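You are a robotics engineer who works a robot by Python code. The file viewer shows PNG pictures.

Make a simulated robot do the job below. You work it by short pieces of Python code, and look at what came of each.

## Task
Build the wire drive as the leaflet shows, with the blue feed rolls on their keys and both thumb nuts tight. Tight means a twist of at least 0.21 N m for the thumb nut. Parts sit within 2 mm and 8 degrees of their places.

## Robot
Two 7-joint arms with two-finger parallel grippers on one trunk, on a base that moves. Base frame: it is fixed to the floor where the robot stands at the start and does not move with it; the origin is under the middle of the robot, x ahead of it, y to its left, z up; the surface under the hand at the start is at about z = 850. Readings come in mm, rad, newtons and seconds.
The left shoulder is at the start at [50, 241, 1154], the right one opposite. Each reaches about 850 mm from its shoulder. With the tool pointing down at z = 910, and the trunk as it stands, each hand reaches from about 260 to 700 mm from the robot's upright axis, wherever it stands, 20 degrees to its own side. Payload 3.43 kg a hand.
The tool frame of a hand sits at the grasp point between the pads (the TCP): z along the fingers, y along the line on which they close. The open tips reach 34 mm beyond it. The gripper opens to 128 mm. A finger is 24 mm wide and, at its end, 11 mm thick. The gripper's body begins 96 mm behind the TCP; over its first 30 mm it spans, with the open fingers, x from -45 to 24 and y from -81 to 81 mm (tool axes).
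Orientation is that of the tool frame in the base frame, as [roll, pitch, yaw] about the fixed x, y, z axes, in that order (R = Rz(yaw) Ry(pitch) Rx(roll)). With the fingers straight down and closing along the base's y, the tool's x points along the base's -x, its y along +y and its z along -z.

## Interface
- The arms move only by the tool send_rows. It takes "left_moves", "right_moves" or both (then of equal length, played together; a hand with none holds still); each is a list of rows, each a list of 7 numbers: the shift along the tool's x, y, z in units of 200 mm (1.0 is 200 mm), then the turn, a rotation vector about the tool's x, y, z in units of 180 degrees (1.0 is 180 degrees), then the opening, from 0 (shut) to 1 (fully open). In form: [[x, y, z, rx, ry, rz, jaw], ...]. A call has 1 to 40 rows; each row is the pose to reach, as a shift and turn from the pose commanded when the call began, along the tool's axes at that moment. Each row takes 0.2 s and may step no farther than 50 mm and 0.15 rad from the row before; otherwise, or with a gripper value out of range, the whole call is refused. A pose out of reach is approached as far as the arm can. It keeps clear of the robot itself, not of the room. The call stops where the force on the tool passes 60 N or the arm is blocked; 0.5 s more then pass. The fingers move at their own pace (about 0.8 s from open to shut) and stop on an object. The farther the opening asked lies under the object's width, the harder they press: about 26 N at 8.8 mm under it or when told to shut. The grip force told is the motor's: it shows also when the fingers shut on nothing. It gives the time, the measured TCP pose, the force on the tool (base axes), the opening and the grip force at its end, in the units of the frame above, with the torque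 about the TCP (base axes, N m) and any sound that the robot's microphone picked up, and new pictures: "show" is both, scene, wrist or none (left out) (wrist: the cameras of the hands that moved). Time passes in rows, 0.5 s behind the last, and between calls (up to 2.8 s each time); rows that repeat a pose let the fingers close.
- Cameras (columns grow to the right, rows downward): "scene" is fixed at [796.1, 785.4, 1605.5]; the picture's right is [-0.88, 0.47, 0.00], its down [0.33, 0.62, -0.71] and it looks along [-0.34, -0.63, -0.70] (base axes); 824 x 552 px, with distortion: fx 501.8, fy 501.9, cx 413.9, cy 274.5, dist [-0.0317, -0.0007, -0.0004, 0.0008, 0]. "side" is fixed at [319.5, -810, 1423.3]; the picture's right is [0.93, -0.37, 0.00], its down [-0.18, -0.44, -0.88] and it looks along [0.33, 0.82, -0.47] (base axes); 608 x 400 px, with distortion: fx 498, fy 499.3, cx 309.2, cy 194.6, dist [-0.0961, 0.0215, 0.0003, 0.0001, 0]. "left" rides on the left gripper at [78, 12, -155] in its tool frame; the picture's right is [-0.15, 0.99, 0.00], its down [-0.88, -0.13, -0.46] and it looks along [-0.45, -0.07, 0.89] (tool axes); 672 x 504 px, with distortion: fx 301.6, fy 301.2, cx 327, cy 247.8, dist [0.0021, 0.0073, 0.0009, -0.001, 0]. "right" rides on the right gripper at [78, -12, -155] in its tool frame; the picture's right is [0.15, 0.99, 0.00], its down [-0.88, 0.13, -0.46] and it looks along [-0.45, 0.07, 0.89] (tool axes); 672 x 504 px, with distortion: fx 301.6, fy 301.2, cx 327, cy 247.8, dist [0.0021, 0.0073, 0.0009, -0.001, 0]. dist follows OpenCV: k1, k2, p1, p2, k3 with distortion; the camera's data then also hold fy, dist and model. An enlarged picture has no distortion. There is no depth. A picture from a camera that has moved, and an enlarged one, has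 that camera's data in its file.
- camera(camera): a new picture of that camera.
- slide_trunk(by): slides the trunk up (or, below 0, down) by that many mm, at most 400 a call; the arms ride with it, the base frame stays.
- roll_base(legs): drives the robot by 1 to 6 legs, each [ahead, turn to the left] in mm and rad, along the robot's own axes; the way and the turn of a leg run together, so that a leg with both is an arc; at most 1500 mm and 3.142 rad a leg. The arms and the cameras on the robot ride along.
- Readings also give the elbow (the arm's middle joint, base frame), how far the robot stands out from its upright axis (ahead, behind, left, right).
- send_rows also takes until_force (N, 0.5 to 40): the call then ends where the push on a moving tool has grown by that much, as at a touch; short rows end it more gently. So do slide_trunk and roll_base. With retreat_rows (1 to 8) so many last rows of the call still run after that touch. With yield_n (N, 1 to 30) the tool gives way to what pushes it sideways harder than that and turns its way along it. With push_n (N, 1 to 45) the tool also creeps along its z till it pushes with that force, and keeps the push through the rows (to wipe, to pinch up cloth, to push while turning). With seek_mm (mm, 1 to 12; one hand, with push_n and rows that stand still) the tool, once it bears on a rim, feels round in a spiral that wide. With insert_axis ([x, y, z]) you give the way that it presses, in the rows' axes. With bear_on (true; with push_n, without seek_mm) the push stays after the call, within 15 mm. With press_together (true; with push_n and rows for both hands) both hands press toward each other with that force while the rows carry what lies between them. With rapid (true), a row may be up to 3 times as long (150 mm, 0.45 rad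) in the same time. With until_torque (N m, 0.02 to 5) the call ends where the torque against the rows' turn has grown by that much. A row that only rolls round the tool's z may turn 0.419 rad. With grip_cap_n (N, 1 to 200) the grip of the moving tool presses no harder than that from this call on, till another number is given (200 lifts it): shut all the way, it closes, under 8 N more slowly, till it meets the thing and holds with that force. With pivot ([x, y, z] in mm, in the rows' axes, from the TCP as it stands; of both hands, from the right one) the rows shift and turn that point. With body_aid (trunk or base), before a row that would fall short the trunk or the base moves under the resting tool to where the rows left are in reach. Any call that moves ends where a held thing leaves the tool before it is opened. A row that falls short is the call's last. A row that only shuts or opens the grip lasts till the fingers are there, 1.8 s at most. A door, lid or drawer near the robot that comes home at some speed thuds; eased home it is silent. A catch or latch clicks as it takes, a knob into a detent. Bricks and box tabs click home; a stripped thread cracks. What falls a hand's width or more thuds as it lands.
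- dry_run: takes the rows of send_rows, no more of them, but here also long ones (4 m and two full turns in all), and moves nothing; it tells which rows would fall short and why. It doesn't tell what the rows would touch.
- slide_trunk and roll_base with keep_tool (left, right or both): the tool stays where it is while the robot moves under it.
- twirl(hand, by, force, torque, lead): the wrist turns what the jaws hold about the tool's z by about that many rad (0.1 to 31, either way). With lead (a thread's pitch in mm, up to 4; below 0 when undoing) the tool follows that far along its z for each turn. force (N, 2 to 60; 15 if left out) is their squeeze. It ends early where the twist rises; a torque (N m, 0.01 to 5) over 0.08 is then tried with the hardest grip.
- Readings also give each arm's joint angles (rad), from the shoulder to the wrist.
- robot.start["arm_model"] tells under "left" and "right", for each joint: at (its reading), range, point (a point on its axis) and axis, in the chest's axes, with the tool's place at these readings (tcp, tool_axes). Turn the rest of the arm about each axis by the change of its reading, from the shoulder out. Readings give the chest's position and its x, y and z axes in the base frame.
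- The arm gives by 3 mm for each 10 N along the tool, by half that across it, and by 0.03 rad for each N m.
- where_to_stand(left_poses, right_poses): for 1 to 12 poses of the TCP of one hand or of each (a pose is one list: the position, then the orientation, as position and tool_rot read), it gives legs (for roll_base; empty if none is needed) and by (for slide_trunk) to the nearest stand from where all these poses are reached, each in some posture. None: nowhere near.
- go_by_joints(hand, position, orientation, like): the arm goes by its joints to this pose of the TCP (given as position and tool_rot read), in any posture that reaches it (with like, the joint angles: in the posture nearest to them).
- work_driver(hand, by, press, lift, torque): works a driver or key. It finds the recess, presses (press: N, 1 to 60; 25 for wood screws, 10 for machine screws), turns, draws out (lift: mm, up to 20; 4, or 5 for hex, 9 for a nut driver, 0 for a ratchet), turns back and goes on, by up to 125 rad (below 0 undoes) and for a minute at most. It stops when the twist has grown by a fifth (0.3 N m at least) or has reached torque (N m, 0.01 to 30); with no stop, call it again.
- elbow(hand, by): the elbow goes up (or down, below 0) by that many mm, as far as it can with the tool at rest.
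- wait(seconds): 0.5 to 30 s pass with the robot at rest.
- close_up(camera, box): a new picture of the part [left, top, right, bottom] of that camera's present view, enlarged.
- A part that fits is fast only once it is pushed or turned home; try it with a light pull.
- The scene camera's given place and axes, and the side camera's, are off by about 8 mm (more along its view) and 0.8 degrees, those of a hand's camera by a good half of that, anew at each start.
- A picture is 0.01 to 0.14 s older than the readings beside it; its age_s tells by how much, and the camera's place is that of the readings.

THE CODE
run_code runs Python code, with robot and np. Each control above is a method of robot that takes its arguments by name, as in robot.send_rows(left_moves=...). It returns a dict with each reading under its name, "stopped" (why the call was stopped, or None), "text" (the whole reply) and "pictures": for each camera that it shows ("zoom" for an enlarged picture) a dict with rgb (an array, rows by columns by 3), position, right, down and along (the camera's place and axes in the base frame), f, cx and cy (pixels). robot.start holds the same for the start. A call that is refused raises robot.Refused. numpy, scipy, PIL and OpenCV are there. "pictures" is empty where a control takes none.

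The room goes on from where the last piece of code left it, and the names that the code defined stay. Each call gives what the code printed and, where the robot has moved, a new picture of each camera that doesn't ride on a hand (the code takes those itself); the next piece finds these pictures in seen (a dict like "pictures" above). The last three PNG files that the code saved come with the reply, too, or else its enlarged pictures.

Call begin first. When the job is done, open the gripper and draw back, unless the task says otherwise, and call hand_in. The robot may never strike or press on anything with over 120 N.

Request:
begin()

```text
The code runs in /workdir/runs/start0.
time: 0.0
left_position: [321.7, 187.5, 1229.5]
left_tool_rot: [-3.142, 0.0, -3.141]
left_ft_force: [-0.1, -0.1, 0.0]
left_moment: [0.01, 0.0, 0.01]
left_opening: 128.1
left_gripper_force: 0.0
left_joint angles: [2.353, 0.735, -1.475, 1.766, 2.321, -2.011, 1.239]
left_elbow: [220.9, 434.1, 1325.7]
right_position: [430.4, -92.1, 1208.3]
right_tool_rot: [3.142, -0.001, -3.14]
right_ft_force: [0.2, -0.6, 0.8]
right_moment: [0.0, -0.01, -0.01]
right_opening: 127.8
right_gripper_force: 0.1
right_joint angles: [2.105, 0.351, -1.388, 1.351, -1.121, 2.011, -1.991]
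right_elbow: [304.9, -330.2, 1308.8]
trunk travel left (down, up): [-325.0, 76.0]
robot x, y, heading: [-1.4, 0.5, 0.003]
stands out: [475.0, 280.0, 498.0, 397.0]
chest position: [0.4, -0.0, 1154.3]
chest axes: [[1.0, 0.0, 0.0], [0.0, 1.0, 0.0], [0.0, 0.0, 1.0]]
at 0 s; pictures: scene, side
```

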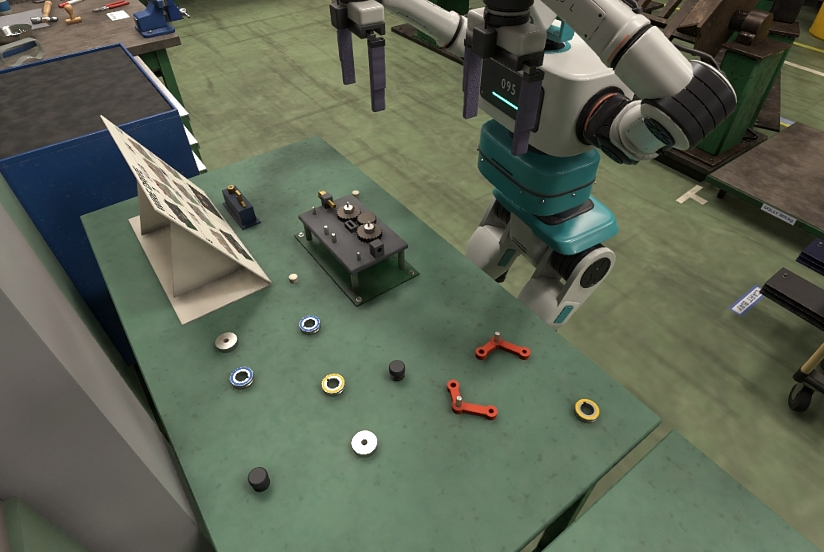

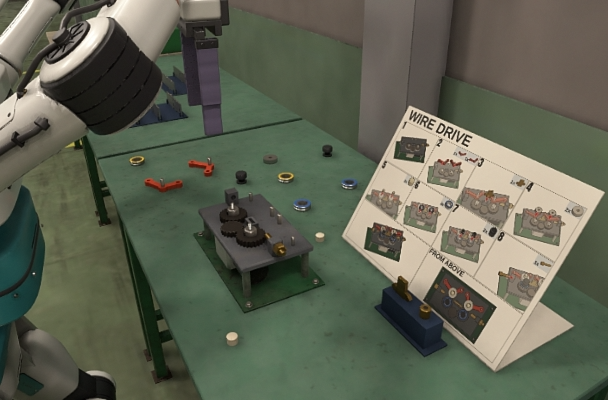

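```python
from PIL import Image
import cv2
print(robot.start.keys())
print(robot.start['arm_model'])
def save(p,name,scale=1):
    im=Image.fromarray(p['rgb'])
    if scale!=1: im=im.resize((int(im.width*scale),int(im.height*scale)),Image.LANCZOS)
    im.save(name)
r=robot.close_up(camera='side',box=[335,95,608,380]); save(r['pictures']['zoom'],'a.png')
print(r['text'])
r=robot.camera(camera='right'); save(r['pictures']['right'],'b.png'); print(r['text']); print({k:v for k,v in r['pictures']['right'].items() if k!='rgb'})
r=robot.camera(camera='left'); save(r['pictures']['left'],'c.png')
```

```text
dict_keys(['stopped', 'text', 'time', 'left_position', 'left_tool_rot', 'left_ft_force', 'left_moment', 'left_opening', 'left_gripper_force', 'left_joint angles', 'left_elbow', 'right_position', 'right_tool_rot', 'right_ft_force', 'right_moment', 'right_opening', 'right_gripper_force', 'right_joint angles', 'right_elbow', 'trunk travel left (down, up)', 'robot x, y, heading', 'stands out', 'chest position', 'chest axes', 'pictures', 'arm_model'])
{'left': {'at': [2.35235, 0.73478, -1.4748, 1.76697, 2.32199, -2.0101, 1.23849], 'range': [[-1.15192, 2.96706], [-0.40143, 2.56563], [-2.56563, 2.56563], [0.03491, 2.51327], [-2.86234, 2.86234], [-2.00713, 2.00713], [-3.00197, 3.00197]], 'point': [[50.0, 176.7, 0.0], [50.0, 241.1, 0.0], [99.0, 303.5, 48.6], [221.4, 434.2, 172.8], [261.7, 362.4, 226.0], [322.0, 187.9, 312.9], [322.0, 187.9, 257.9]], 'axis': [[0.0, -1.0, 0.0], [-0.7044, 0.0, 0.7098], [-0.5267, -0.6704, -0.5227], [0.7468, -0.0711, -0.6613], [-0.2957, 0.8551, -0.4259], [-0.9451, -0.3268, 0.0], [-0.0002, 0.0007, 1.0]], 'slides': [False, False, False, False, False, False, False], 'tcp': [322.1, 187.8, 76.9], 'tool_axes': [[-1.0, -0.0007, -0.0002], [-0.0007, 1.0, -0.0007],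 [0.0002, -0.0007, -1.0]]}, 'right': {'at': [2.10487, 0.35168, -1.38701, 1.35071, -1.11998, 2.00992, -1.99194], 'range': [[-1.15192, 2.96706], [-0.40143, 2.56563], [-2.56563, 2.56563], [0.03491, 2.51327], [-2.86234, 2.86234], [-2.00713, 2.00713], [-3.00197, 3.00197]], 'point': [[50.0, -176.8, 0.0], [50.0, -241.2, 0.0], [125.2, -273.2, 44.4], [304.5, -329.5, 154.7], [354.9, -261.0, 203.5], [430.4, -92.5, 290.4], [430.4, -92.5, 235.4]], 'axis': [[0.0, -1.0, 0.0], [0.509, 0.0, -0.8608], [0.8081, -0.3444, 0.4779], [-0.5546, -0.1715, 0.8143], [0.3701, 0.8256, 0.426], [-0.9125, 0.4091, -0.0001], [0.0005, 0.0008, -1.0]], 'slides': [False, False, False, False, False, False, False], 'tcp': [430.5, -92.4, 54.4], 'tool_axes': [[-1.0, 0.0004, -0.0005], [0.0004, 1.0, 0.0008], [0.0005, 0.0008, -1.0]]}}
1.34 times; it has an f, cx and cy of its own
taken
{'position': array([ 351.5, -103.8, 1362.9]), 'right': array([-1.465e-01,  9.892e-01,  8.000e-04]), 'down': array([0.8802, 0.1299, 0.4566]), 'along': array([ 0.4516,  0.0676, -0.8897]), 'f': 301.6, 'cx': 327.0, 'cy': 247.8, 'fy': 301.2, 'dist': array([ 0.0021,  0.0073,  0.0009, -0.001 ,  0.    ]), 'model': 'radial', 'age_s': 0.033}
at 0 s; pictures: a.png, b.png, c.png
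```

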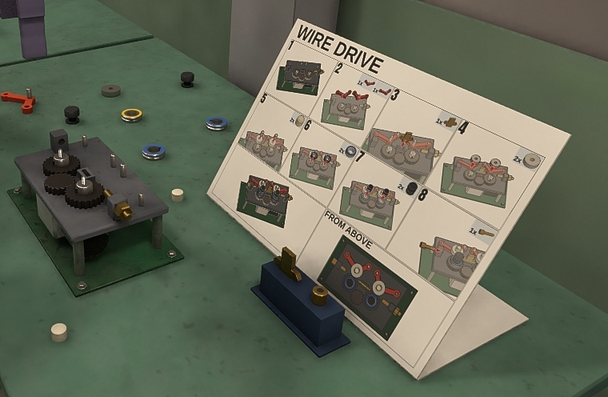

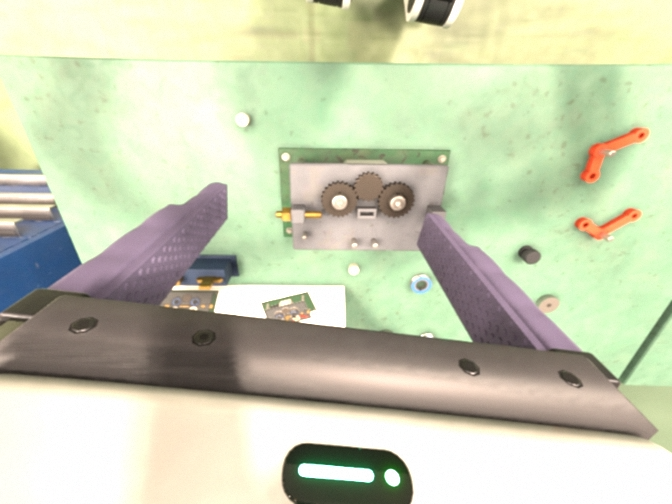

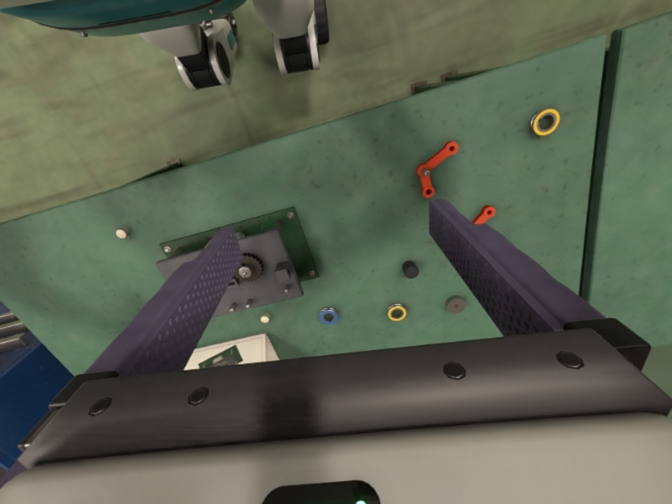

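```python
r=robot.close_up(camera='side',box=[385,115,505,205]); save(r['pictures']['zoom'],'a.png',1.5); print(r['text'], r['pictures']['zoom']['rgb'].shape)
r=robot.close_up(camera='side',box=[470,145,608,250]); save(r['pictures']['zoom'],'b.png',1.5)
r=robot.close_up(camera='side',box=[410,240,560,350]); save(r['pictures']['zoom'],'c.png',1.5)
```

```text
4.35 times; it has an f, cx and cy of its own (397, 608, 3)
at 0 s; pictures: a.png, b.png, c.png
```

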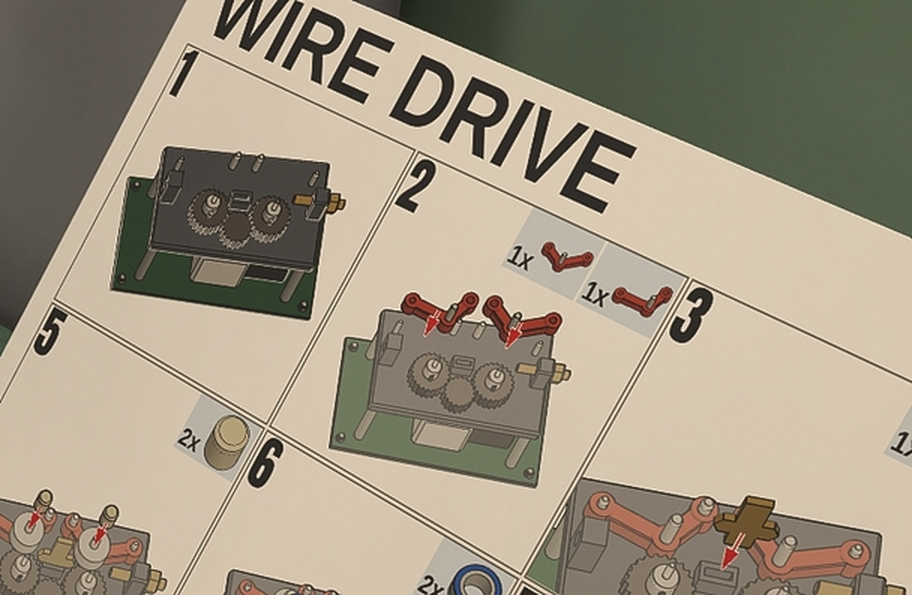

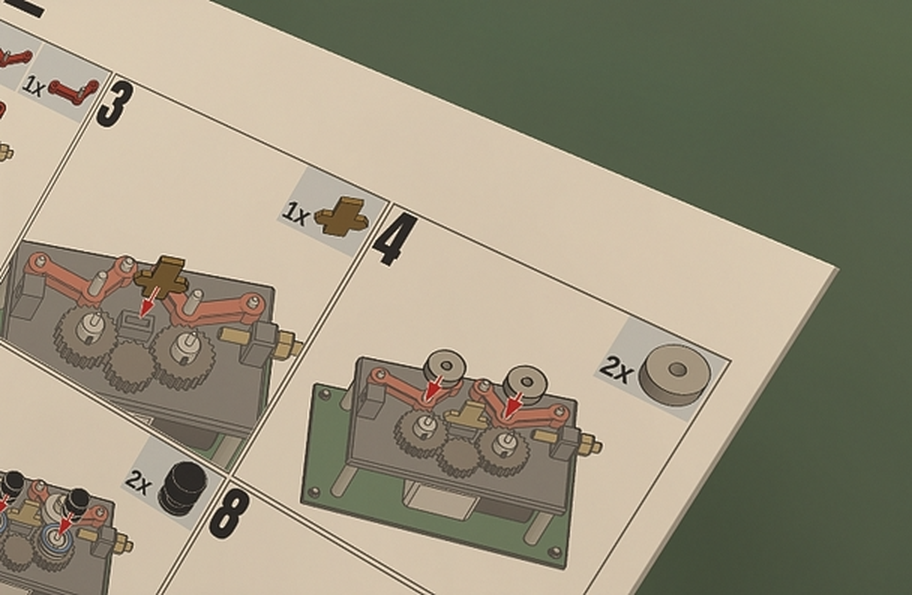

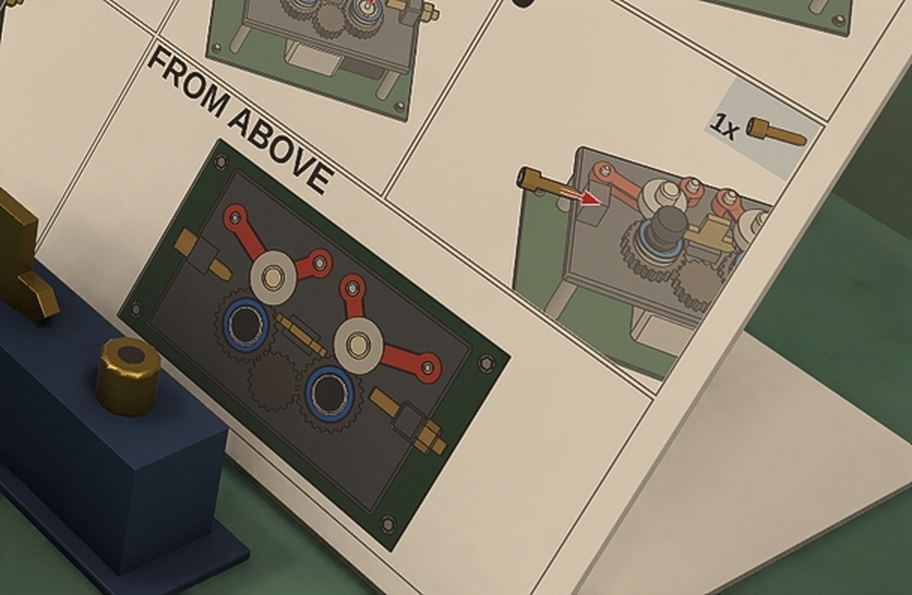

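```python
r=robot.close_up(camera='side',box=[360,155,460,220]); save(r['pictures']['zoom'],'a.png',1.5); print(r['text'], r['pictures']['zoom']['rgb'].shape)
r=robot.close_up(camera='side',box=[420,195,520,262]); save(r['pictures']['zoom'],'b.png',1.5)
r=robot.close_up(camera='side',box=[340,205,440,275]); save(r['pictures']['zoom'],'c.png',1.5)
```

```text
6.00 times; it has an f, cx and cy of its own (397, 608, 3)
at 0 s; pictures: a.png, b.png, c.png
```

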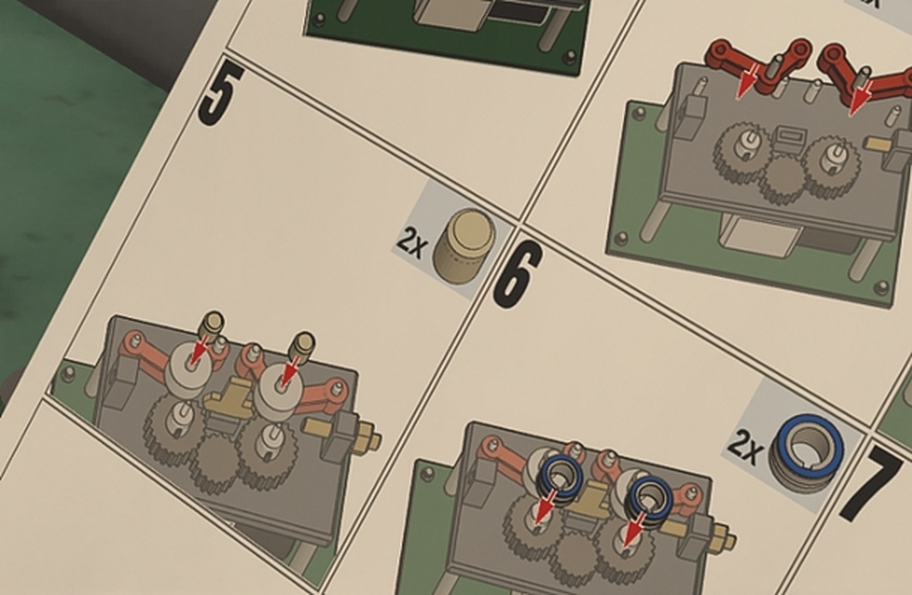

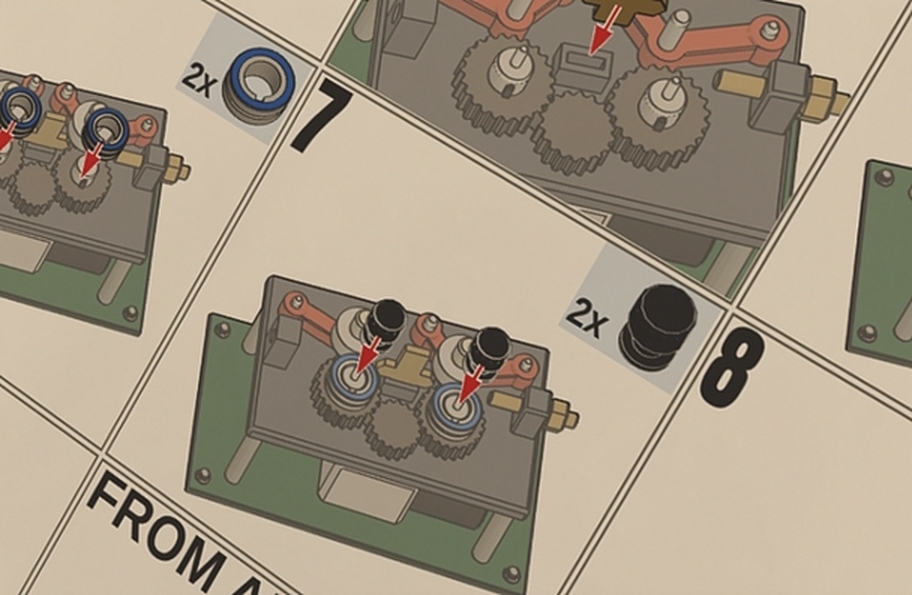

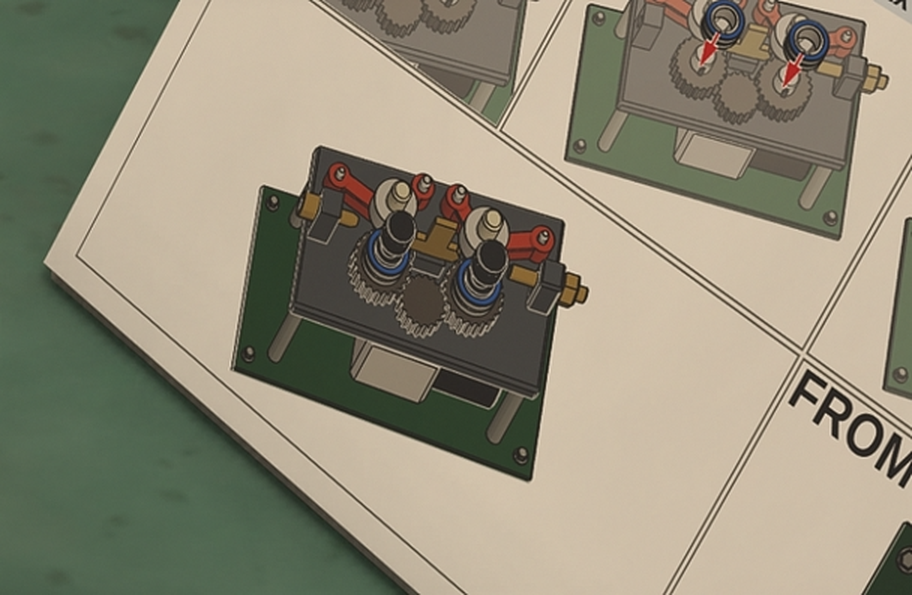

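```python
r=robot.close_up(camera='side',box=[190,180,340,290]); save(r['pictures']['zoom'],'a.png',1.5); print(r['text'], r['pictures']['zoom']['rgb'].shape)
r=robot.close_up(camera='scene',box=[280,180,430,290]); save(r['pictures']['zoom'],'b.png',1.2)
r=robot.close_up(camera='side',box=[365,265,465,360]); save(r['pictures']['zoom'],'c.png',1.5)
```

```text
3.59 times; it has an f, cx and cy of its own (397, 608, 3)
at 0 s; pictures: a.png, b.png, c.png
```

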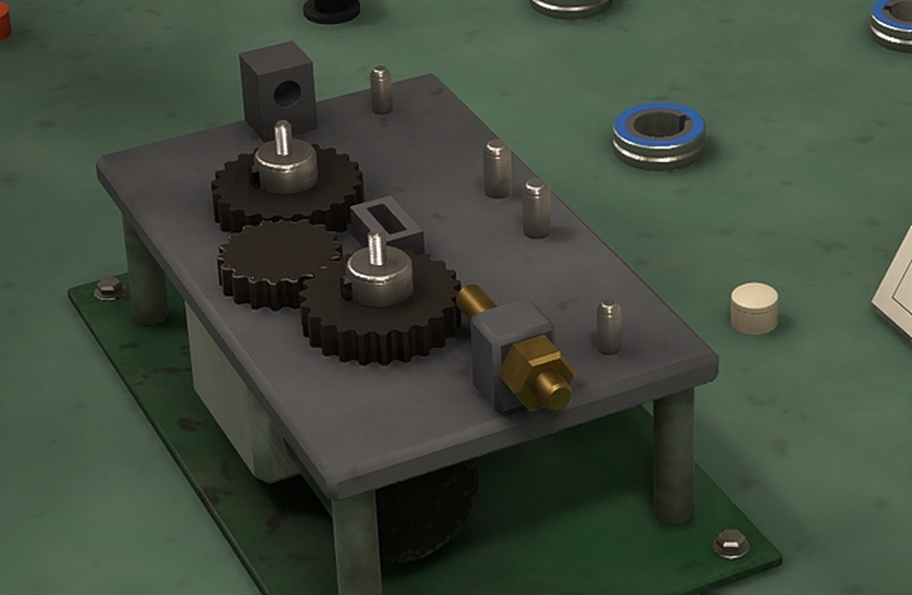

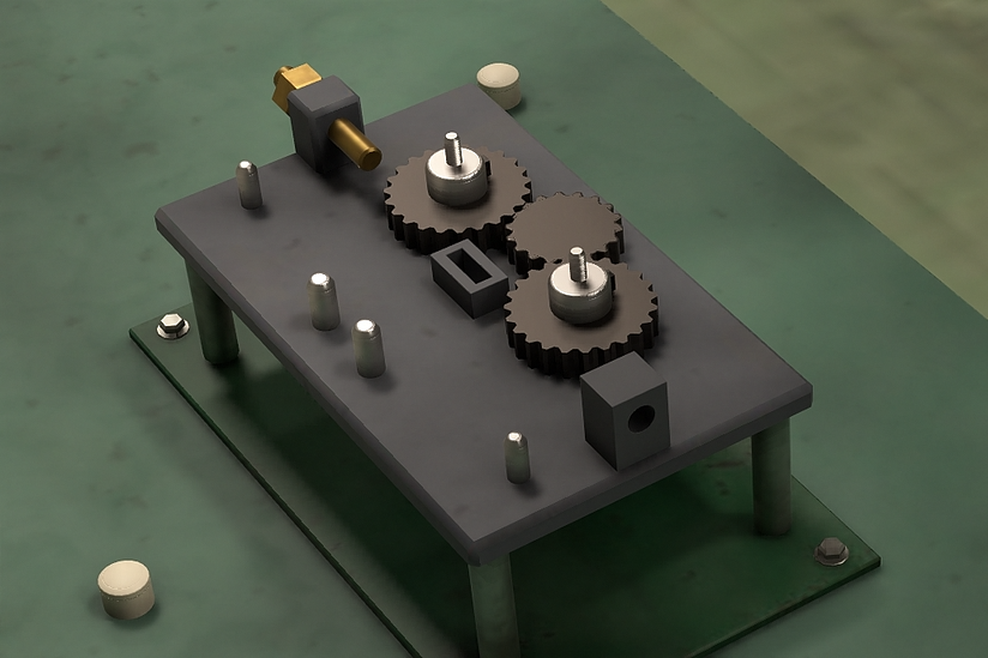

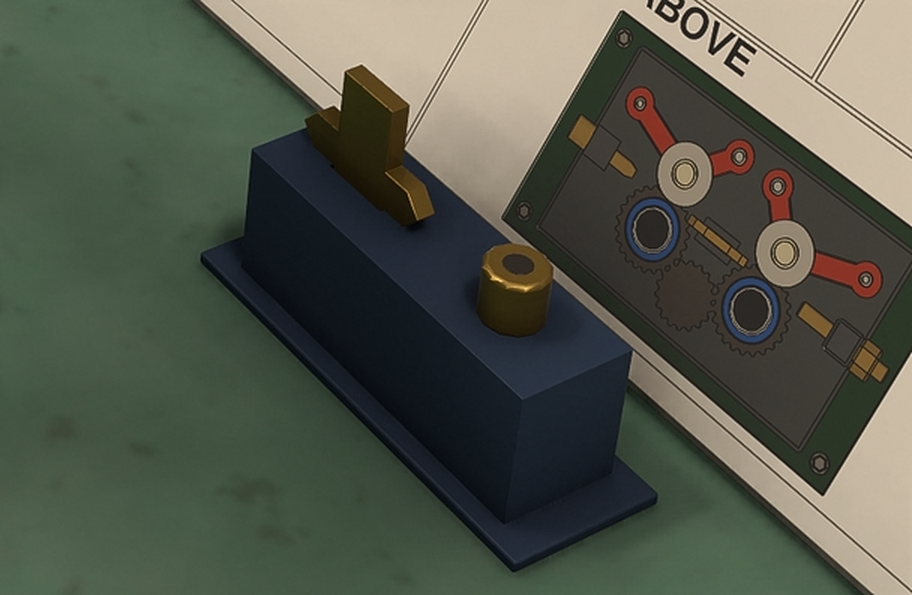

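```python
from scipy.spatial.transform import Rotation as Rot
import scipy.optimize as opt
np.set_printoptions(precision=2,suppress=True,linewidth=160)
def rpy2R(a): return Rot.from_euler('xyz',a).as_matrix()
def R2rpy(R): return Rot.from_matrix(R).as_euler('xyz')
def Kof(p):
    return np.array([[p['f'],0,p['cx']],[0,p.get('fy',p['f']),p['cy']],[0,0,1.]])
def Dof(p):
    d=p.get('dist',None)
    return np.zeros(5) if d is None else np.array(d,float)
def Rof(p): return np.array([p['right'],p['down'],p['along']]).T
def ray(p,uv):
    n=cv2.undistortPoints(np.array(uv,float).reshape(-1,1,2),Kof(p),Dof(p)).reshape(-1,2)
    d=np.c_[n,np.ones(len(n))]@Rof(p).T
    return d/np.linalg.norm(d,axis=1,keepdims=True)
def onz(p,uv,z):
    d=ray(p,uv); o=np.array(p['position'],float)
    return np.squeeze(o+d*((z-o[2])/d[:,2])[:,None])
def proj(p,X):
    X=np.array(X,float).reshape(-1,3)
    c=(X-np.array(p['position']))@Rof(p)
    uv,_=cv2.projectPoints(c,np.zeros(3),np.zeros(3),Kof(p),Dof(p))
    return np.squeeze(uv)
def tri(obs):
    A=np.zeros((3,3));b=np.zeros(3)
    for p,uv in obs:
        d=ray(p,uv)[0];o=np.array(p['position'],float);M=np.eye(3)-np.outer(d,d);A+=M;b+=M@o
    X=np.linalg.solve(A,b)
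    return X,[float(np.linalg.norm(np.cross(ray(p,uv)[0],X-np.array(p['position'])))) for p,uv in obs]
S=robot.start['pictures']['scene']; SD=robot.start['pictures']['side']
items={'armA':(497,345),'armB':(459,408),'yel1':(587,409),'yel2':(333,383),'blue1':(310,324),'blue2':(242,377),'pr1':(226,341),'pr2':(364,442),'nut1':(397,372),'nut2':(259,481),'cap1':(293,279),'cap2':(355,193),'holder':(240,218),'leafL':(183,323),'leafL2':(270,283),'leafR':(128,218)}
for k,v in items.items(): print(k,onz(S,v,855))
print(tri([(S,(310,324)),(SD,(302,204))]))
print(tri([(S,(293,277)),(SD,(320,235))]))
print(tri([(S,(348,205)),(SD,(249,219))]))
print(tri([(S,(369,224)),(SD,(233,199))]))
print(tri([(S,(101,116)),(SD,(604,192))]))
print(tri([(S,(230,188)),(SD,(425,308))]))
```

```text
armA [385.53 349.8  855.  ]
armB [518.52 429.13 855.  ]
yel1 [329.7 533.7 855. ]
yel2 [687.22 282.58 855.  ]
blue1 [676.57 135.59 855.  ]
blue2 [825.8  194.79 855.  ]
pr1 [831.83 100.17 855.  ]
pr2 [684.9  409.57 855.  ]
nut1 [577.68 314.99 855.  ]
nut2 [851.89 392.91 855.  ]
cap1 [665.91   0.54 855.  ]
cap2 [ 424.96 -225.01  855.  ]
holder [ 712.64 -262.66  855.  ]
leafL [896.45  15.51 855.  ]
leafL2 [712.68 -11.01 855.  ]
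leafR [ 956.71 -395.43  855.  ]
(array([676.74, 134.89, 854.32]), [0.30085156399697305, 0.3008515639968611])
(array([664.06,  -4.45, 855.77]), [0.049003449882136126, 0.04900344988181382])
(array([504.88, -53.15, 957.41]), [1.7059170425812866, 1.7059170425812875])
(array([494.26,  29.08, 958.76]), [0.23931811404501918, 0.2393181140450516])
(array([ 918.45, -411.36, 1107.76]), [1.2536416247997262, 1.2536416247996534])
(array([ 708.51, -324.91,  902.88]), [1.4770695684394708, 1.4770695684394297])
at 0 s; pictures: none, as the robot has not moved
```

```python
import pickle
ST=dict(robot.start)
JAW={'left':1.0,'right':1.0}
def upd(r):
    for k,v in r.items():
        if k not in('pictures',): ST[k]=v
    return r
def pose(h): return np.array(ST[h+'_position'],float), rpy2R(ST[h+'_tool_rot'])
def Rz(a): return Rot.from_euler('z',a,degrees=True).as_matrix()
def Rx(a): return Rot.from_euler('x',a,degrees=True).as_matrix()
def Ry(a): return Rot.from_euler('y',a,degrees=True).as_matrix()
R0=np.diag([-1.,1,-1])
def Rd(yaw=0,tilt=0):
    # fingers down; yaw about base z; tilt>0 leans the fingertips away from the camera side
    return Rz(yaw)@Ry(-tilt)@R0
def mkrows(h,pos,R=None,jaw=None,step=35,ang=0.12,n=None,frm=None):
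    p0,Ra=pose(h) if frm is None else frm
    if R is None: R=Ra
    if pos is None: pos=p0
    d=Ra.T@(np.array(pos,float)-p0); rv=Rot.from_matrix(Ra.T@R).as_rotvec()
    if n is None: n=max(1,int(np.ceil(max(np.linalg.norm(d)/step,np.linalg.norm(rv)/ang))))
    j=JAW[h] if jaw is None else jaw
    return [list(d*(i/n)/200)+list(rv*(i/n)/np.pi)+[j] for i in range(1,n+1)]
def brief(h):
    p,R=pose(h)
    print(h,'p',p,'rpy',np.degrees(ST[h+'_tool_rot']).round(2),'F',ST[h+'_ft_force'],'M',ST[h+'_moment'],'open',ST[h+'_opening'],'grip',ST[h+'_gripper_force'],'stop',ST.get('stopped'),'t',ST['time'])
def send(h,rows,**kw):
    r=upd(robot.send_rows(**{h+'_moves':[[float(x) for x in q] for q in rows]},**kw))
    JAW[h]=rows[-1][6]
    return r
def move(h,pos=None,R=None,jaw=None,step=35,ang=0.12,quiet=False,**kw):
    if R is None: R=pose(h)[1]
    if pos is None: pos=pose(h)[0]
    for it in range(5):
        rows=mkrows(h,pos,R,jaw,step,ang)
        r=send(h,rows[:40],**kw)
        if len(rows)<=40 or r['stopped']: break
    if r['stopped'] or 'short' in r['text'] or 'sound' in r['text']: print('TEXT:',r['text'].split('\n')[0][:400], '| stopped:',r['stopped'])
    if not quiet: brief(h)
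    return r
def dry(h,pos,R=None):
    rows=mkrows(h,pos,R,step=45,ang=0.14)
    if len(rows)>40: rows=mkrows(h,pos,R,n=40)
    r=robot.dry_run(**{h+'_moves':[[float(x) for x in q] for q in rows]}); print(r['text']); return r
def snap(h,box=None):
    r=robot.camera(camera=h) if box is None else robot.close_up(camera=h,box=[int(b) for b in box])
    p=dict(r['pictures'][h if box is None else 'zoom'])
    if h in('left','right'):
        p['hand']=h; p['tp'],p['tR']=pose(h)
    return p
dry('right',[500,-60,1090],Rd(0))
r=move('right',[500,-60,1090],Rd(0))
print(r['text'])
p=snap('right'); save(p,'a.png',1.5)
z=snap('right',[240,150,460,315]); save(z,'b.png',1.5); print({k:v for k,v in z.items() if k!='rgb'})
```

```text
every row is in reach
right p [ 499.5  -61.7 1088.3] rpy [ 180.02   -0.17 -179.91] F [0.4, 0.4, -0.3] M [0.0, -0.01, -0.02] open 127.8 grip 0.0 stop None t 1.5
time: 1.5
left_position: [321.6, 187.4, 1229.5]
left_tool_rot: [-3.142, 0.0, -3.141]
left_ft_force: [0.9, -0.9, -0.4]
left_moment: [-0.03, 0.0, -0.01]
left_opening: 128.1
left_gripper_force: 0.1
left_joint angles: [2.353, 0.735, -1.475, 1.766, 2.321, -2.011, 1.239]
left_elbow: [220.9, 434.1, 1325.7]
right_position: [499.5, -61.7, 1088.3]
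right_tool_rot: [3.142, -0.003, -3.14]
right_ft_force: [0.4, 0.4, -0.3]
right_moment: [0.0, -0.01, -0.02]
right_opening: 127.8
right_gripper_force: 0.0
right_joint angles: [2.004, 0.262, -1.682, 1.269, -1.171, 1.7, -2.133]
right_elbow: [326.1, -299.9, 1278.5]
right joints allow a turn about the tool's z of: [5.411, -0.873]
trunk travel left (down, up): [-325.0, 76.0]
robot x, y, heading: [-1.4, 0.5, 0.003]
stands out: [548.0, 280.0, 497.0, 368.0]
chest position: [0.3, -0.1, 1154.2]
chest axes: [[1.0, 0.0, 0.0001], [0.0, 1.0, 0.0001], [-0.0001, -0.0001, 1.0]]
{'position': array([ 423.1,  -74.2, 1244.7]), 'right': array([-0.15,  0.99,  0.  ]), 'down': array([0.88, 0.13, 0.45]), 'along': array([ 0.45,  0.07, -0.89]), 'f': 921.2, 'cx': 265.3, 'cy': 299.7, 'age_s': 0.039, 'hand': 'right', 'tp': array([ 499.5,  -61.7, 1088.3]), 'tR': array([[-1., -0., -0.],
       [-0.,  1., -0.],
       [ 0., -0., -1.]])}
at 2 s; pictures: scene, side, a.png, b.png
```

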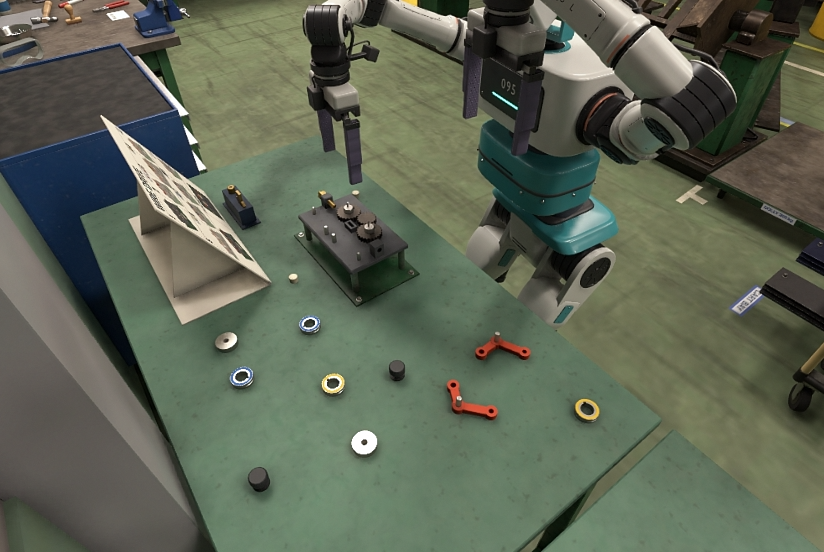

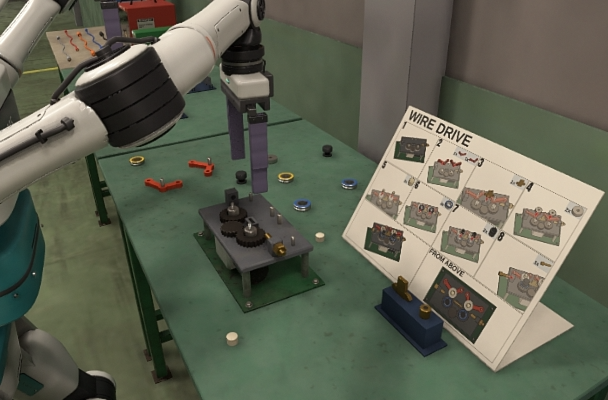

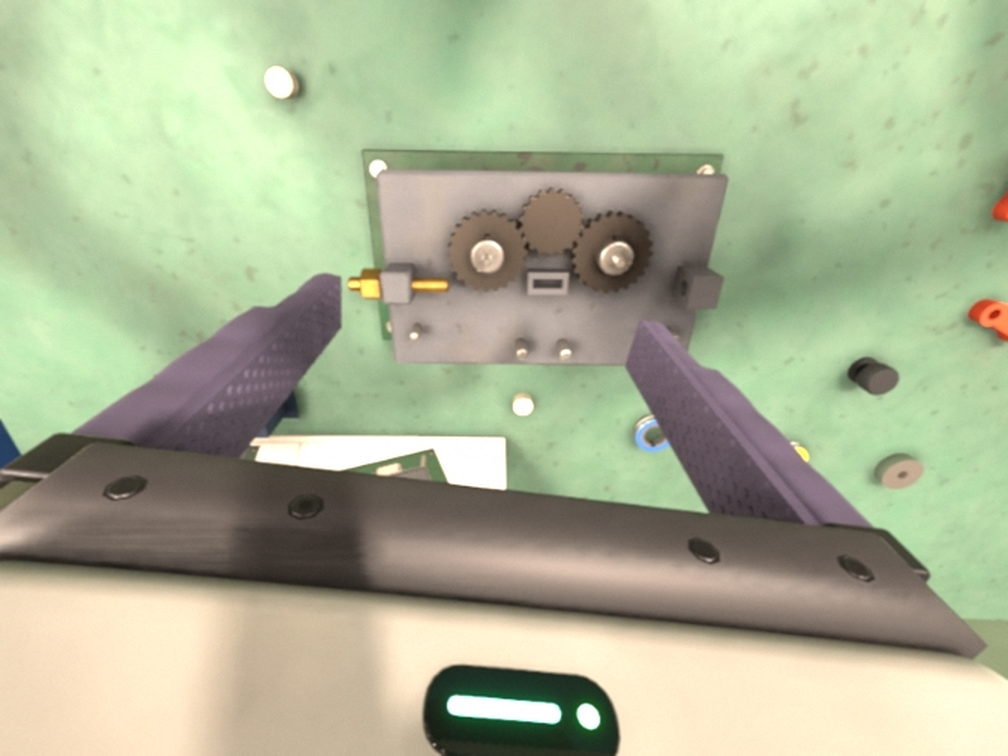

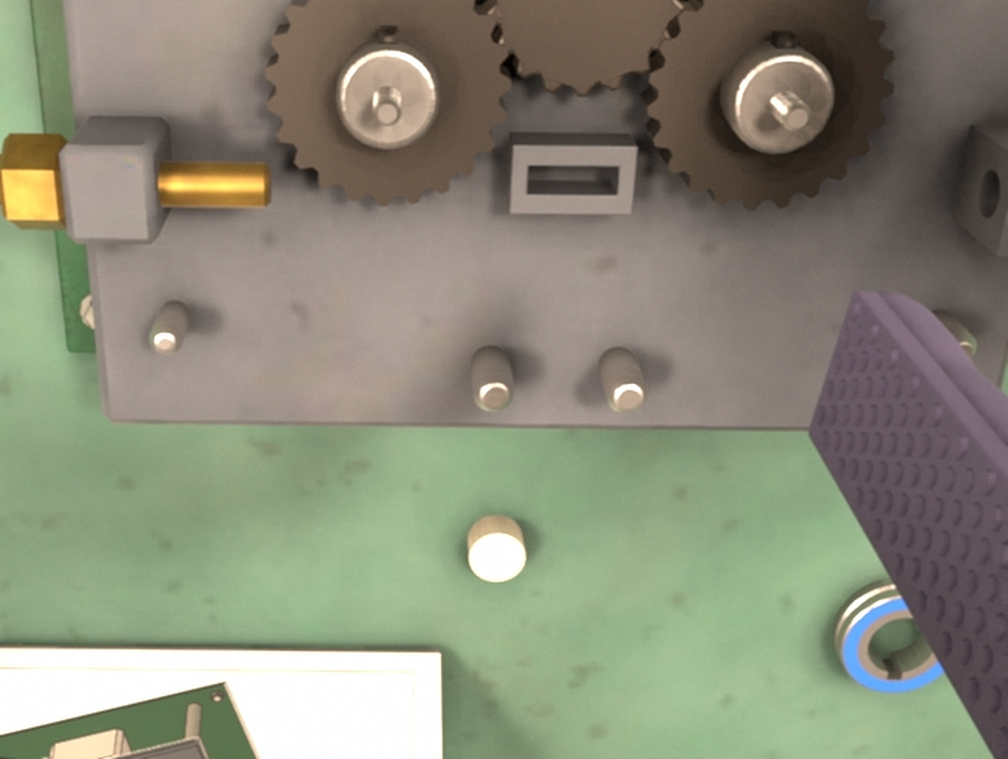

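```python
CAL={'left':[],'right':[]}
def grab(h):
    upd(robot.wait(seconds=0.5))
    f=snap(h); z=snap(h,[160,60,500,315])
    CAL[h].append((f,z))
grab('right')
for pos,yaw,tilt in [([520,-20,1070],35,0),([500,-30,1120],0,-20),([520,-90,1060],-45,0),([500,-40,1100],-90,0),([470,-150,1000],-90,-15),([420,-200,960],-45,0),([420,-200,1000],0,15),([480,-40,1060],-10,20),([520,-20,1040],-10,0)]:
    if pos==[480,-40,1060]: move('right',[420,-200,1070],quiet=True)
    move('right',pos,Rd(yaw,tilt)); grab('right'); 
ims=[cv2.resize(z['rgb'],(336,252)) for f,z in CAL['right']]
while len(ims)%4: ims.append(ims[0]*0)
Image.fromarray(np.vstack([np.hstack(ims[i:i+4]) for i in range(0,len(ims),4)])).save('a.png')
```

```text
right p [ 520.8  -19.9 1070.1] rpy [ 179.85    0.29 -145.36] F [0.5, -0.6, 0.5] M [0.02, -0.05, 0.01] open 127.8 grip 0.1 stop None t 3.7
right p [ 498.9  -30.2 1120. ] rpy [-179.79  -19.77 -179.91] F [-0.3, 0.7, -0.3] M [0.04, 0.0, -0.01] open 127.8 grip 0.0 stop None t 6.0
right p [ 521.4  -90.4 1060.1] rpy [-179.68    0.06  134.82] F [-0.4, -0.4, 0.0] M [0.02, -0.01, 0.01] open 127.8 grip 0.0 stop None t 8.5
right p [ 499.3  -39.9 1100.2] rpy [179.85  -0.29  89.55] F [0.3, 0.1, 0.2] M [0.0, -0.01, 0.04] open 127.8 grip 0.1 stop None t 10.7
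right p [ 469.9 -150.   999.2] rpy [179.97 -14.84  90.53] F [0.1, 0.2, 0.3] M [-0.02, -0.02, -0.04] open 127.8 grip 0.1 stop None t 12.7
right p [ 420.5 -200.5  959.7] rpy [179.85  -0.06 134.87] F [-0.4, 0.5, 0.2] M [0.0, 0.02, 0.02] open 127.8 grip 0.0 stop None t 14.9
right p [ 418.9 -200.5 1000.1] rpy [-179.79   15.13 -179.79] F [-1.3, 0.9, 0.3] M [-0.03, 0.0, -0.02] open 127.8 grip 0.1 stop None t 17.3
right p [ 480.   -40.1 1059.8] rpy [179.85  20.   169.94] F [-0.3, 0.8, -0.2] M [-0.02, -0.02, 0.01] open 127.8 grip 0.1 stop None t 20.4
right p [ 520.9  -20.7 1040.3] rpy [179.91  -0.57 170.  ] F [0.4, -0.6, 0.1] M [-0.01, 0.02, -0.02] open 127.8 grip 0.1 stop None t 21.9
at 22 s; pictures: scene, side, a.png
```

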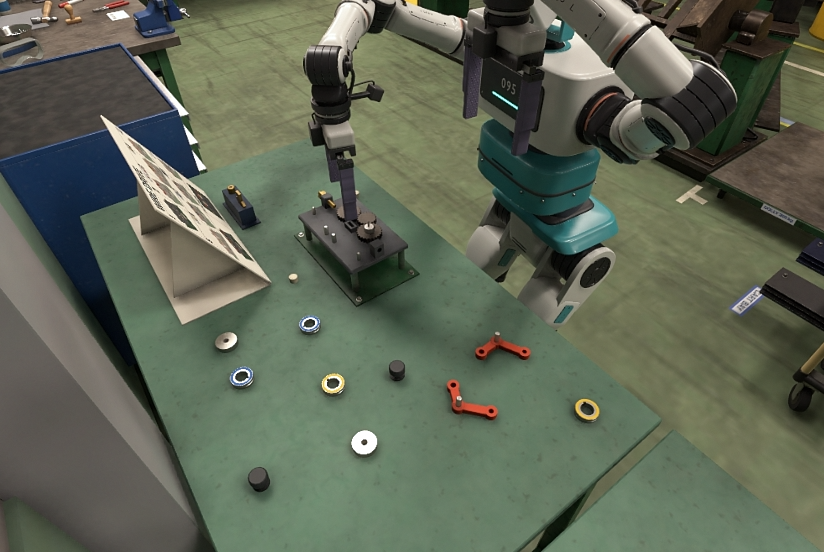

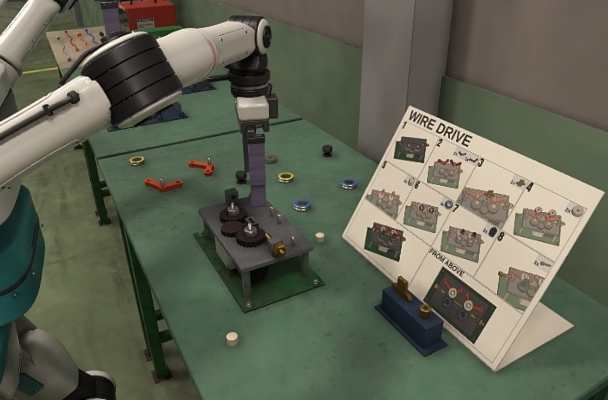

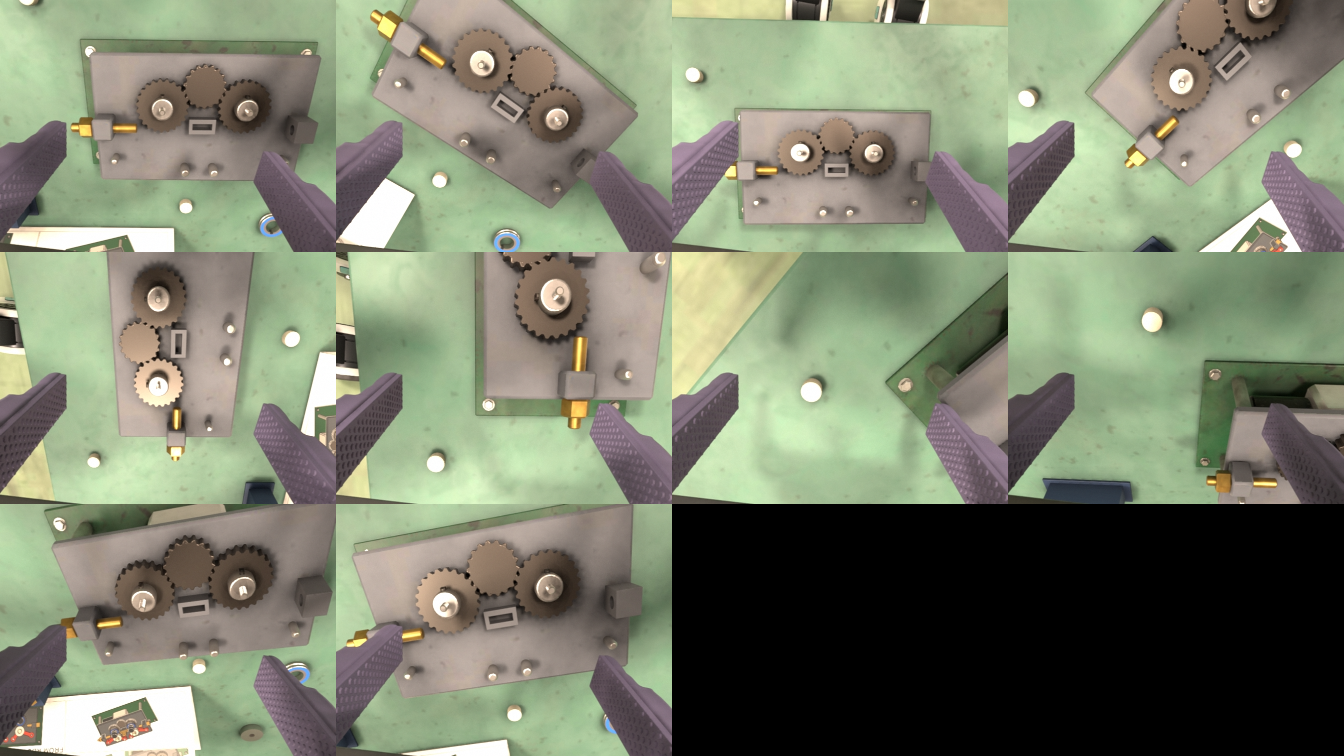

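```python
def nominalHE(p):
    # camera pose in tool frame
    R=p['tR'].T@Rof(p); t=p['tR'].T@(np.array(p['position'])-p['tp'])
    u,s,vt=np.linalg.svd(R); return u@vt,t
for h in ['right']:
    for f,z in CAL[h][:4]: print(nominalHE(f)[1], Rot.from_matrix(nominalHE(f)[0]).as_rotvec(degrees=True), nominalHE(z)[1], Rot.from_matrix(nominalHE(z)[0]).as_rotvec(degrees=True))
HE={}
def initHE(h,f):
    R,t=nominalHE(f); HE[h]={'R0':R,'t0':t,'x':np.zeros(6)}
initHE('right',CAL['right'][0][0])
def fix(p,x=None):
    if 'hand' not in p: return p
    H=HE[p['hand']]; x=H['x'] if x is None else x
    Rc=p['tR']@H['R0']@Rot.from_rotvec(np.radians(x[3:6])).as_matrix()
    q=dict(p); q['position']=p['tp']+p['tR']@(H['t0']+x[:3]); q['right'],q['down'],q['along']=Rc.T
    return q
def rectify(p,z,x0,x1,y0,y1,res,mask=None):
    # rows along +x, columns along +y
    xs=np.arange(x0,x1,res); ys=np.arange(y0,y1,res)
    X,Y=np.meshgrid(xs,ys,indexing='ij')
    P=np.stack([X,Y,np.full_like(X,z)],-1).reshape(-1,3)
    c=(P-np.array(p['position']))@Rof(p)
    xn=c[:,0]/np.maximum(c[:,2],1e-3); yn=c[:,1]/np.maximum(c[:,2],1e-3)
    k1,k2,p1,p2,k3=Dof(p); r2=xn*xn+yn*yn; g=1+k1*r2+k2*r2*r2
    xd=xn*g+2*p1*xn*yn+p2*(r2+2*xn*xn); yd=yn*g+p1*(r2+2*yn*yn)+2*p2*xn*yn
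    K=Kof(p); u=(xd*K[0,0]+K[0,2]).reshape(X.shape).astype(np.float32); v=(yd*K[1,1]+K[1,2]).reshape(X.shape).astype(np.float32)
    im=cv2.remap(p['rgb'],u,v,cv2.INTER_CUBIC)
    if mask is not None: return im,cv2.remap(mask,u,v,cv2.INTER_NEAREST)
    return im
def tablemask(p):
    a=cv2.GaussianBlur(p['rgb'],(0,0),1.0).astype(int)
    m=((a[...,1]-a[...,0]>12)&(a[...,1]-a[...,2]>8)&(a[...,1]>60)).astype(np.uint8)
    m[:3]=0;m[-3:]=0;m[:,:3]=0;m[:,-3:]=0
    return m
def matches(views,z0,ext,res=0.6,half=22,srch=22):
    rs=[]
    for p in views:
        im,m=rectify(fix(p),z0,*ext,res,tablemask(p))
        g=np.log(im[...,1].astype(np.float32)+10)
        g=cv2.GaussianBlur(g,(0,0),1.5)-cv2.GaussianBlur(g,(0,0),7)
        m=cv2.erode(m,np.ones((2*half+16,2*half+16),np.uint8))
        rs.append((g,m))
    out=[]
    for i,(g,m) in enumerate(rs):
        mm=m.copy(); b=half+srch+1; mm[:b]=0;mm[-b:]=0;mm[:,:b]=0;mm[:,-b:]=0
        pts=cv2.goodFeaturesToTrack(g,80,0.02,25,mask=mm,blockSize=9)
        if pts is None: continue
        for c,r in pts.reshape(-1,2).astype(int):
            T=g[r-half:r+half+1,c-half:c+half+1]
            for j,(g2,m2) in enumerate(rs):
                if j==i or not m2[r,c] or np.allclose(views[i]['tp'],views[j]['tp']): continue
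                s=cv2.matchTemplate(g2[r-half-srch:r+half+srch+1,c-half-srch:c+half+srch+1],T,cv2.TM_CCOEFF_NORMED)
                a,bb=np.unravel_index(s.argmax(),s.shape)
                if s.max()<0.8 or min(a,bb)==0 or max(a,bb)==2*srch: continue
                da=0.5*(s[a-1,bb]-s[a+1,bb])/(s[a-1,bb]-2*s[a,bb]+s[a+1,bb]); db=0.5*(s[a,bb-1]-s[a,bb+1])/(s[a,bb-1]-2*s[a,bb]+s[a,bb+1])
                X1=[ext[0]+r*res,ext[2]+c*res,z0]; X2=[ext[0]+(r+a-srch+da)*res,ext[2]+(c+bb-srch+db)*res,z0]
                out.append((i,j,proj(fix(views[i]),X1),proj(fix(views[j]),X2)))
    return out
def solveHE(h,views,M,z0=850):
    I=np.array([m[0] for m in M]);J=np.array([m[1] for m in M])
    def nrm(p,uv): return np.r_[cv2.undistortPoints(np.array(uv,float).reshape(-1,1,2),Kof(p),Dof(p)).ravel(),1]
    A=np.array([nrm(views[m[0]],m[2]) for m in M]);B=np.array([nrm(views[m[1]],m[3]) for m in M])
    def res(x):
        q=[fix(p,x) for p in views]; Rs=np.array([Rof(p) for p in q]); os=np.array([p['position'] for p in q])
        def hit(I,A):
            d=np.einsum('nij,nj->ni',Rs[I],A); o=os[I]; return (o+d*((x[6]-o[:,2])/d[:,2])[:,None])[:,:2]
        return (hit(I,A)-hit(J,B)).ravel()
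    x0=np.r_[HE[h]['x'],z0]
    print('n',len(M),'before',np.median(np.abs(res(x0))))
    s=opt.least_squares(res,x0,loss='cauchy',f_scale=0.5)
    e=res(s.x).reshape(-1,2)
    print('after',np.median(np.abs(e)),s.x)
    for i in range(len(views)):
        k=np.r_[e[I==i],-e[J==i]]
        if len(k): print(i,len(k),np.median(k,0),end=' | ')
    print()
    return s.x
views=[p for fz in CAL['right'] for p in fz]
M=matches(views,850,(280,760,-400,350))
x=solveHE('right',views,M)
```

```text
[  77.98  -12.73 -154.84] [-22.35 -19.48  80.06] [  77.98  -12.73 -154.84] [-22.35 -19.48  80.06]
[  78.87  -10.8  -155.21] [-22.32 -19.23  79.9 ] [  78.87  -10.8  -155.21] [-22.32 -19.23  79.9 ]
[  76.81  -11.59 -155.34] [-22.37 -19.2   79.97] [  76.81  -11.59 -155.34] [-22.37 -19.2   79.97]
[  77.99  -12.92 -154.38] [-22.35 -19.23  80.01] [  77.99  -12.92 -154.38] [-22.35 -19.23  80.01]
n 3096 before 3.702666024863845
after 0.6767813706627379 [ -4.36   1.46  -0.23  -0.49   0.11   0.1  851.08]
0 652 [-0.95  0.85] | 1 386 [-0.47  1.19] | 2 438 [0.73 0.09] | 3 229 [0.86 0.5 ] | 4 287 [-0.41 -1.66] | 5 193 [-0.03 -0.98] | 6 512 [0.45 0.1 ] | 7 365 [ 1.22 -0.1 ] | 8 242 [-0.33 -0.38] | 9 282 [-0.25 -0.84] | 10 249 [-0.08  1.21] | 11 131 [-0.2   1.04] | 12 180 [ 0.7  -0.22] | 13 90 [ 1.2  -0.25] | 14 312 [-0.89 -0.14] | 15 291 [-0.47  0.1 ] | 16 376 [-0.26 -0.18] | 17 193 [ 0.28 -0.09] | 18 520 [ 0.14 -0.58] | 19 264 [ 0.61 -0.51] |
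at 22 s; pictures: none, as the robot has not moved
```

```python
def fix(p,x=None):
    if 'hand' not in p: return p
    H=HE[p['hand']]; x=H['x'] if x is None else x
    Rc0=Rof(p); u,s,vt=np.linalg.svd(Rc0); Rc0=u@vt
    Rt=Rc0@H['R0'].T
    Rc=Rc0@Rot.from_rotvec(np.radians(x[3:6])).as_matrix()
    q=dict(p); q['position']=np.array(p['position'])+Rt@x[:3]; q['right'],q['down'],q['along']=Rc.T
    return q
x=solveHE('right',views,M)
print(np.array([nominalHE(f)[1] for f,z in CAL['right']]))
print(Rof(views[0]).round(5).tolist())
for i in range(3):
    r=upd(robot.wait(seconds=0.5)); print(r['right_position'],r['right_tool_rot'],r['right_joint angles'],snap('right')['position'])
```

```text
n 3096 before 3.998176840506879
after 0.7871297566752986 [ -4.8    1.99   2.9   -0.49  -0.13  -0.15 846.93]
0 652 [ 0.92 -1.14] | 1 386 [ 1.49 -0.83] | 2 438 [-0.4   0.43] | 3 229 [-0.19  1.66] | 4 287 [-0.23  0.42] | 5 193 [0.16 0.55] | 6 512 [-0.63  0.18] | 7 365 [-0.08  0.11] | 8 242 [0.79 0.52] | 9 282 [1.09 0.15] | 10 249 [-0.4   0.12] | 11 131 [-0.3  -0.36] | 12 180 [ 0.85 -0.34] | 13 90 [ 1.29 -0.28] | 14 312 [-0.62  0.09] | 15 291 [-0.16  0.34] | 16 376 [0.45 0.41] | 17 193 [0.94 0.81] | 18 520 [-2.69 -0.84] | 19 264 [-2.32 -0.43] | 
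[[  77.98  -12.73 -154.84]
 [  78.87  -10.8  -155.21]
 [  76.81  -11.59 -155.34]
 [  77.99  -12.92 -154.38]
 [  77.32  -11.11 -153.7 ]
 [  75.96  -12.08 -154.97]
 [  77.69  -12.73 -154.56]
 [  78.97  -12.17 -155.73]
 [  79.01  -10.57 -155.52]
 [  80.13  -12.38 -154.2 ]]
[[-0.1452, 0.8801, 0.4521], [0.9894, 0.1292, 0.0663], [-0.0, 0.4569, -0.8895]]
[521.0, -20.6, 1040.4] [3.14, -0.002, 2.968] [2.019, 0.105, -1.909, 1.143, -1.044, 1.515, -2.019] [ 440.4  -19.3 1195. ]
[521.0, -20.7, 1040.4] [3.14, -0.002, 2.968] [2.019, 0.105, -1.909, 1.143, -1.044, 1.515, -2.019] [ 440.5  -19.3 1195. ]
[521.0, -20.6, 1040.4] [3.14, -0.002, 2.968] [2.019, 0.105, -1.909, 1.143, -1.044, 1.515, -2.019] [ 440.5  -19.3 1194.9]
at 24 s; pictures: scene, side
```

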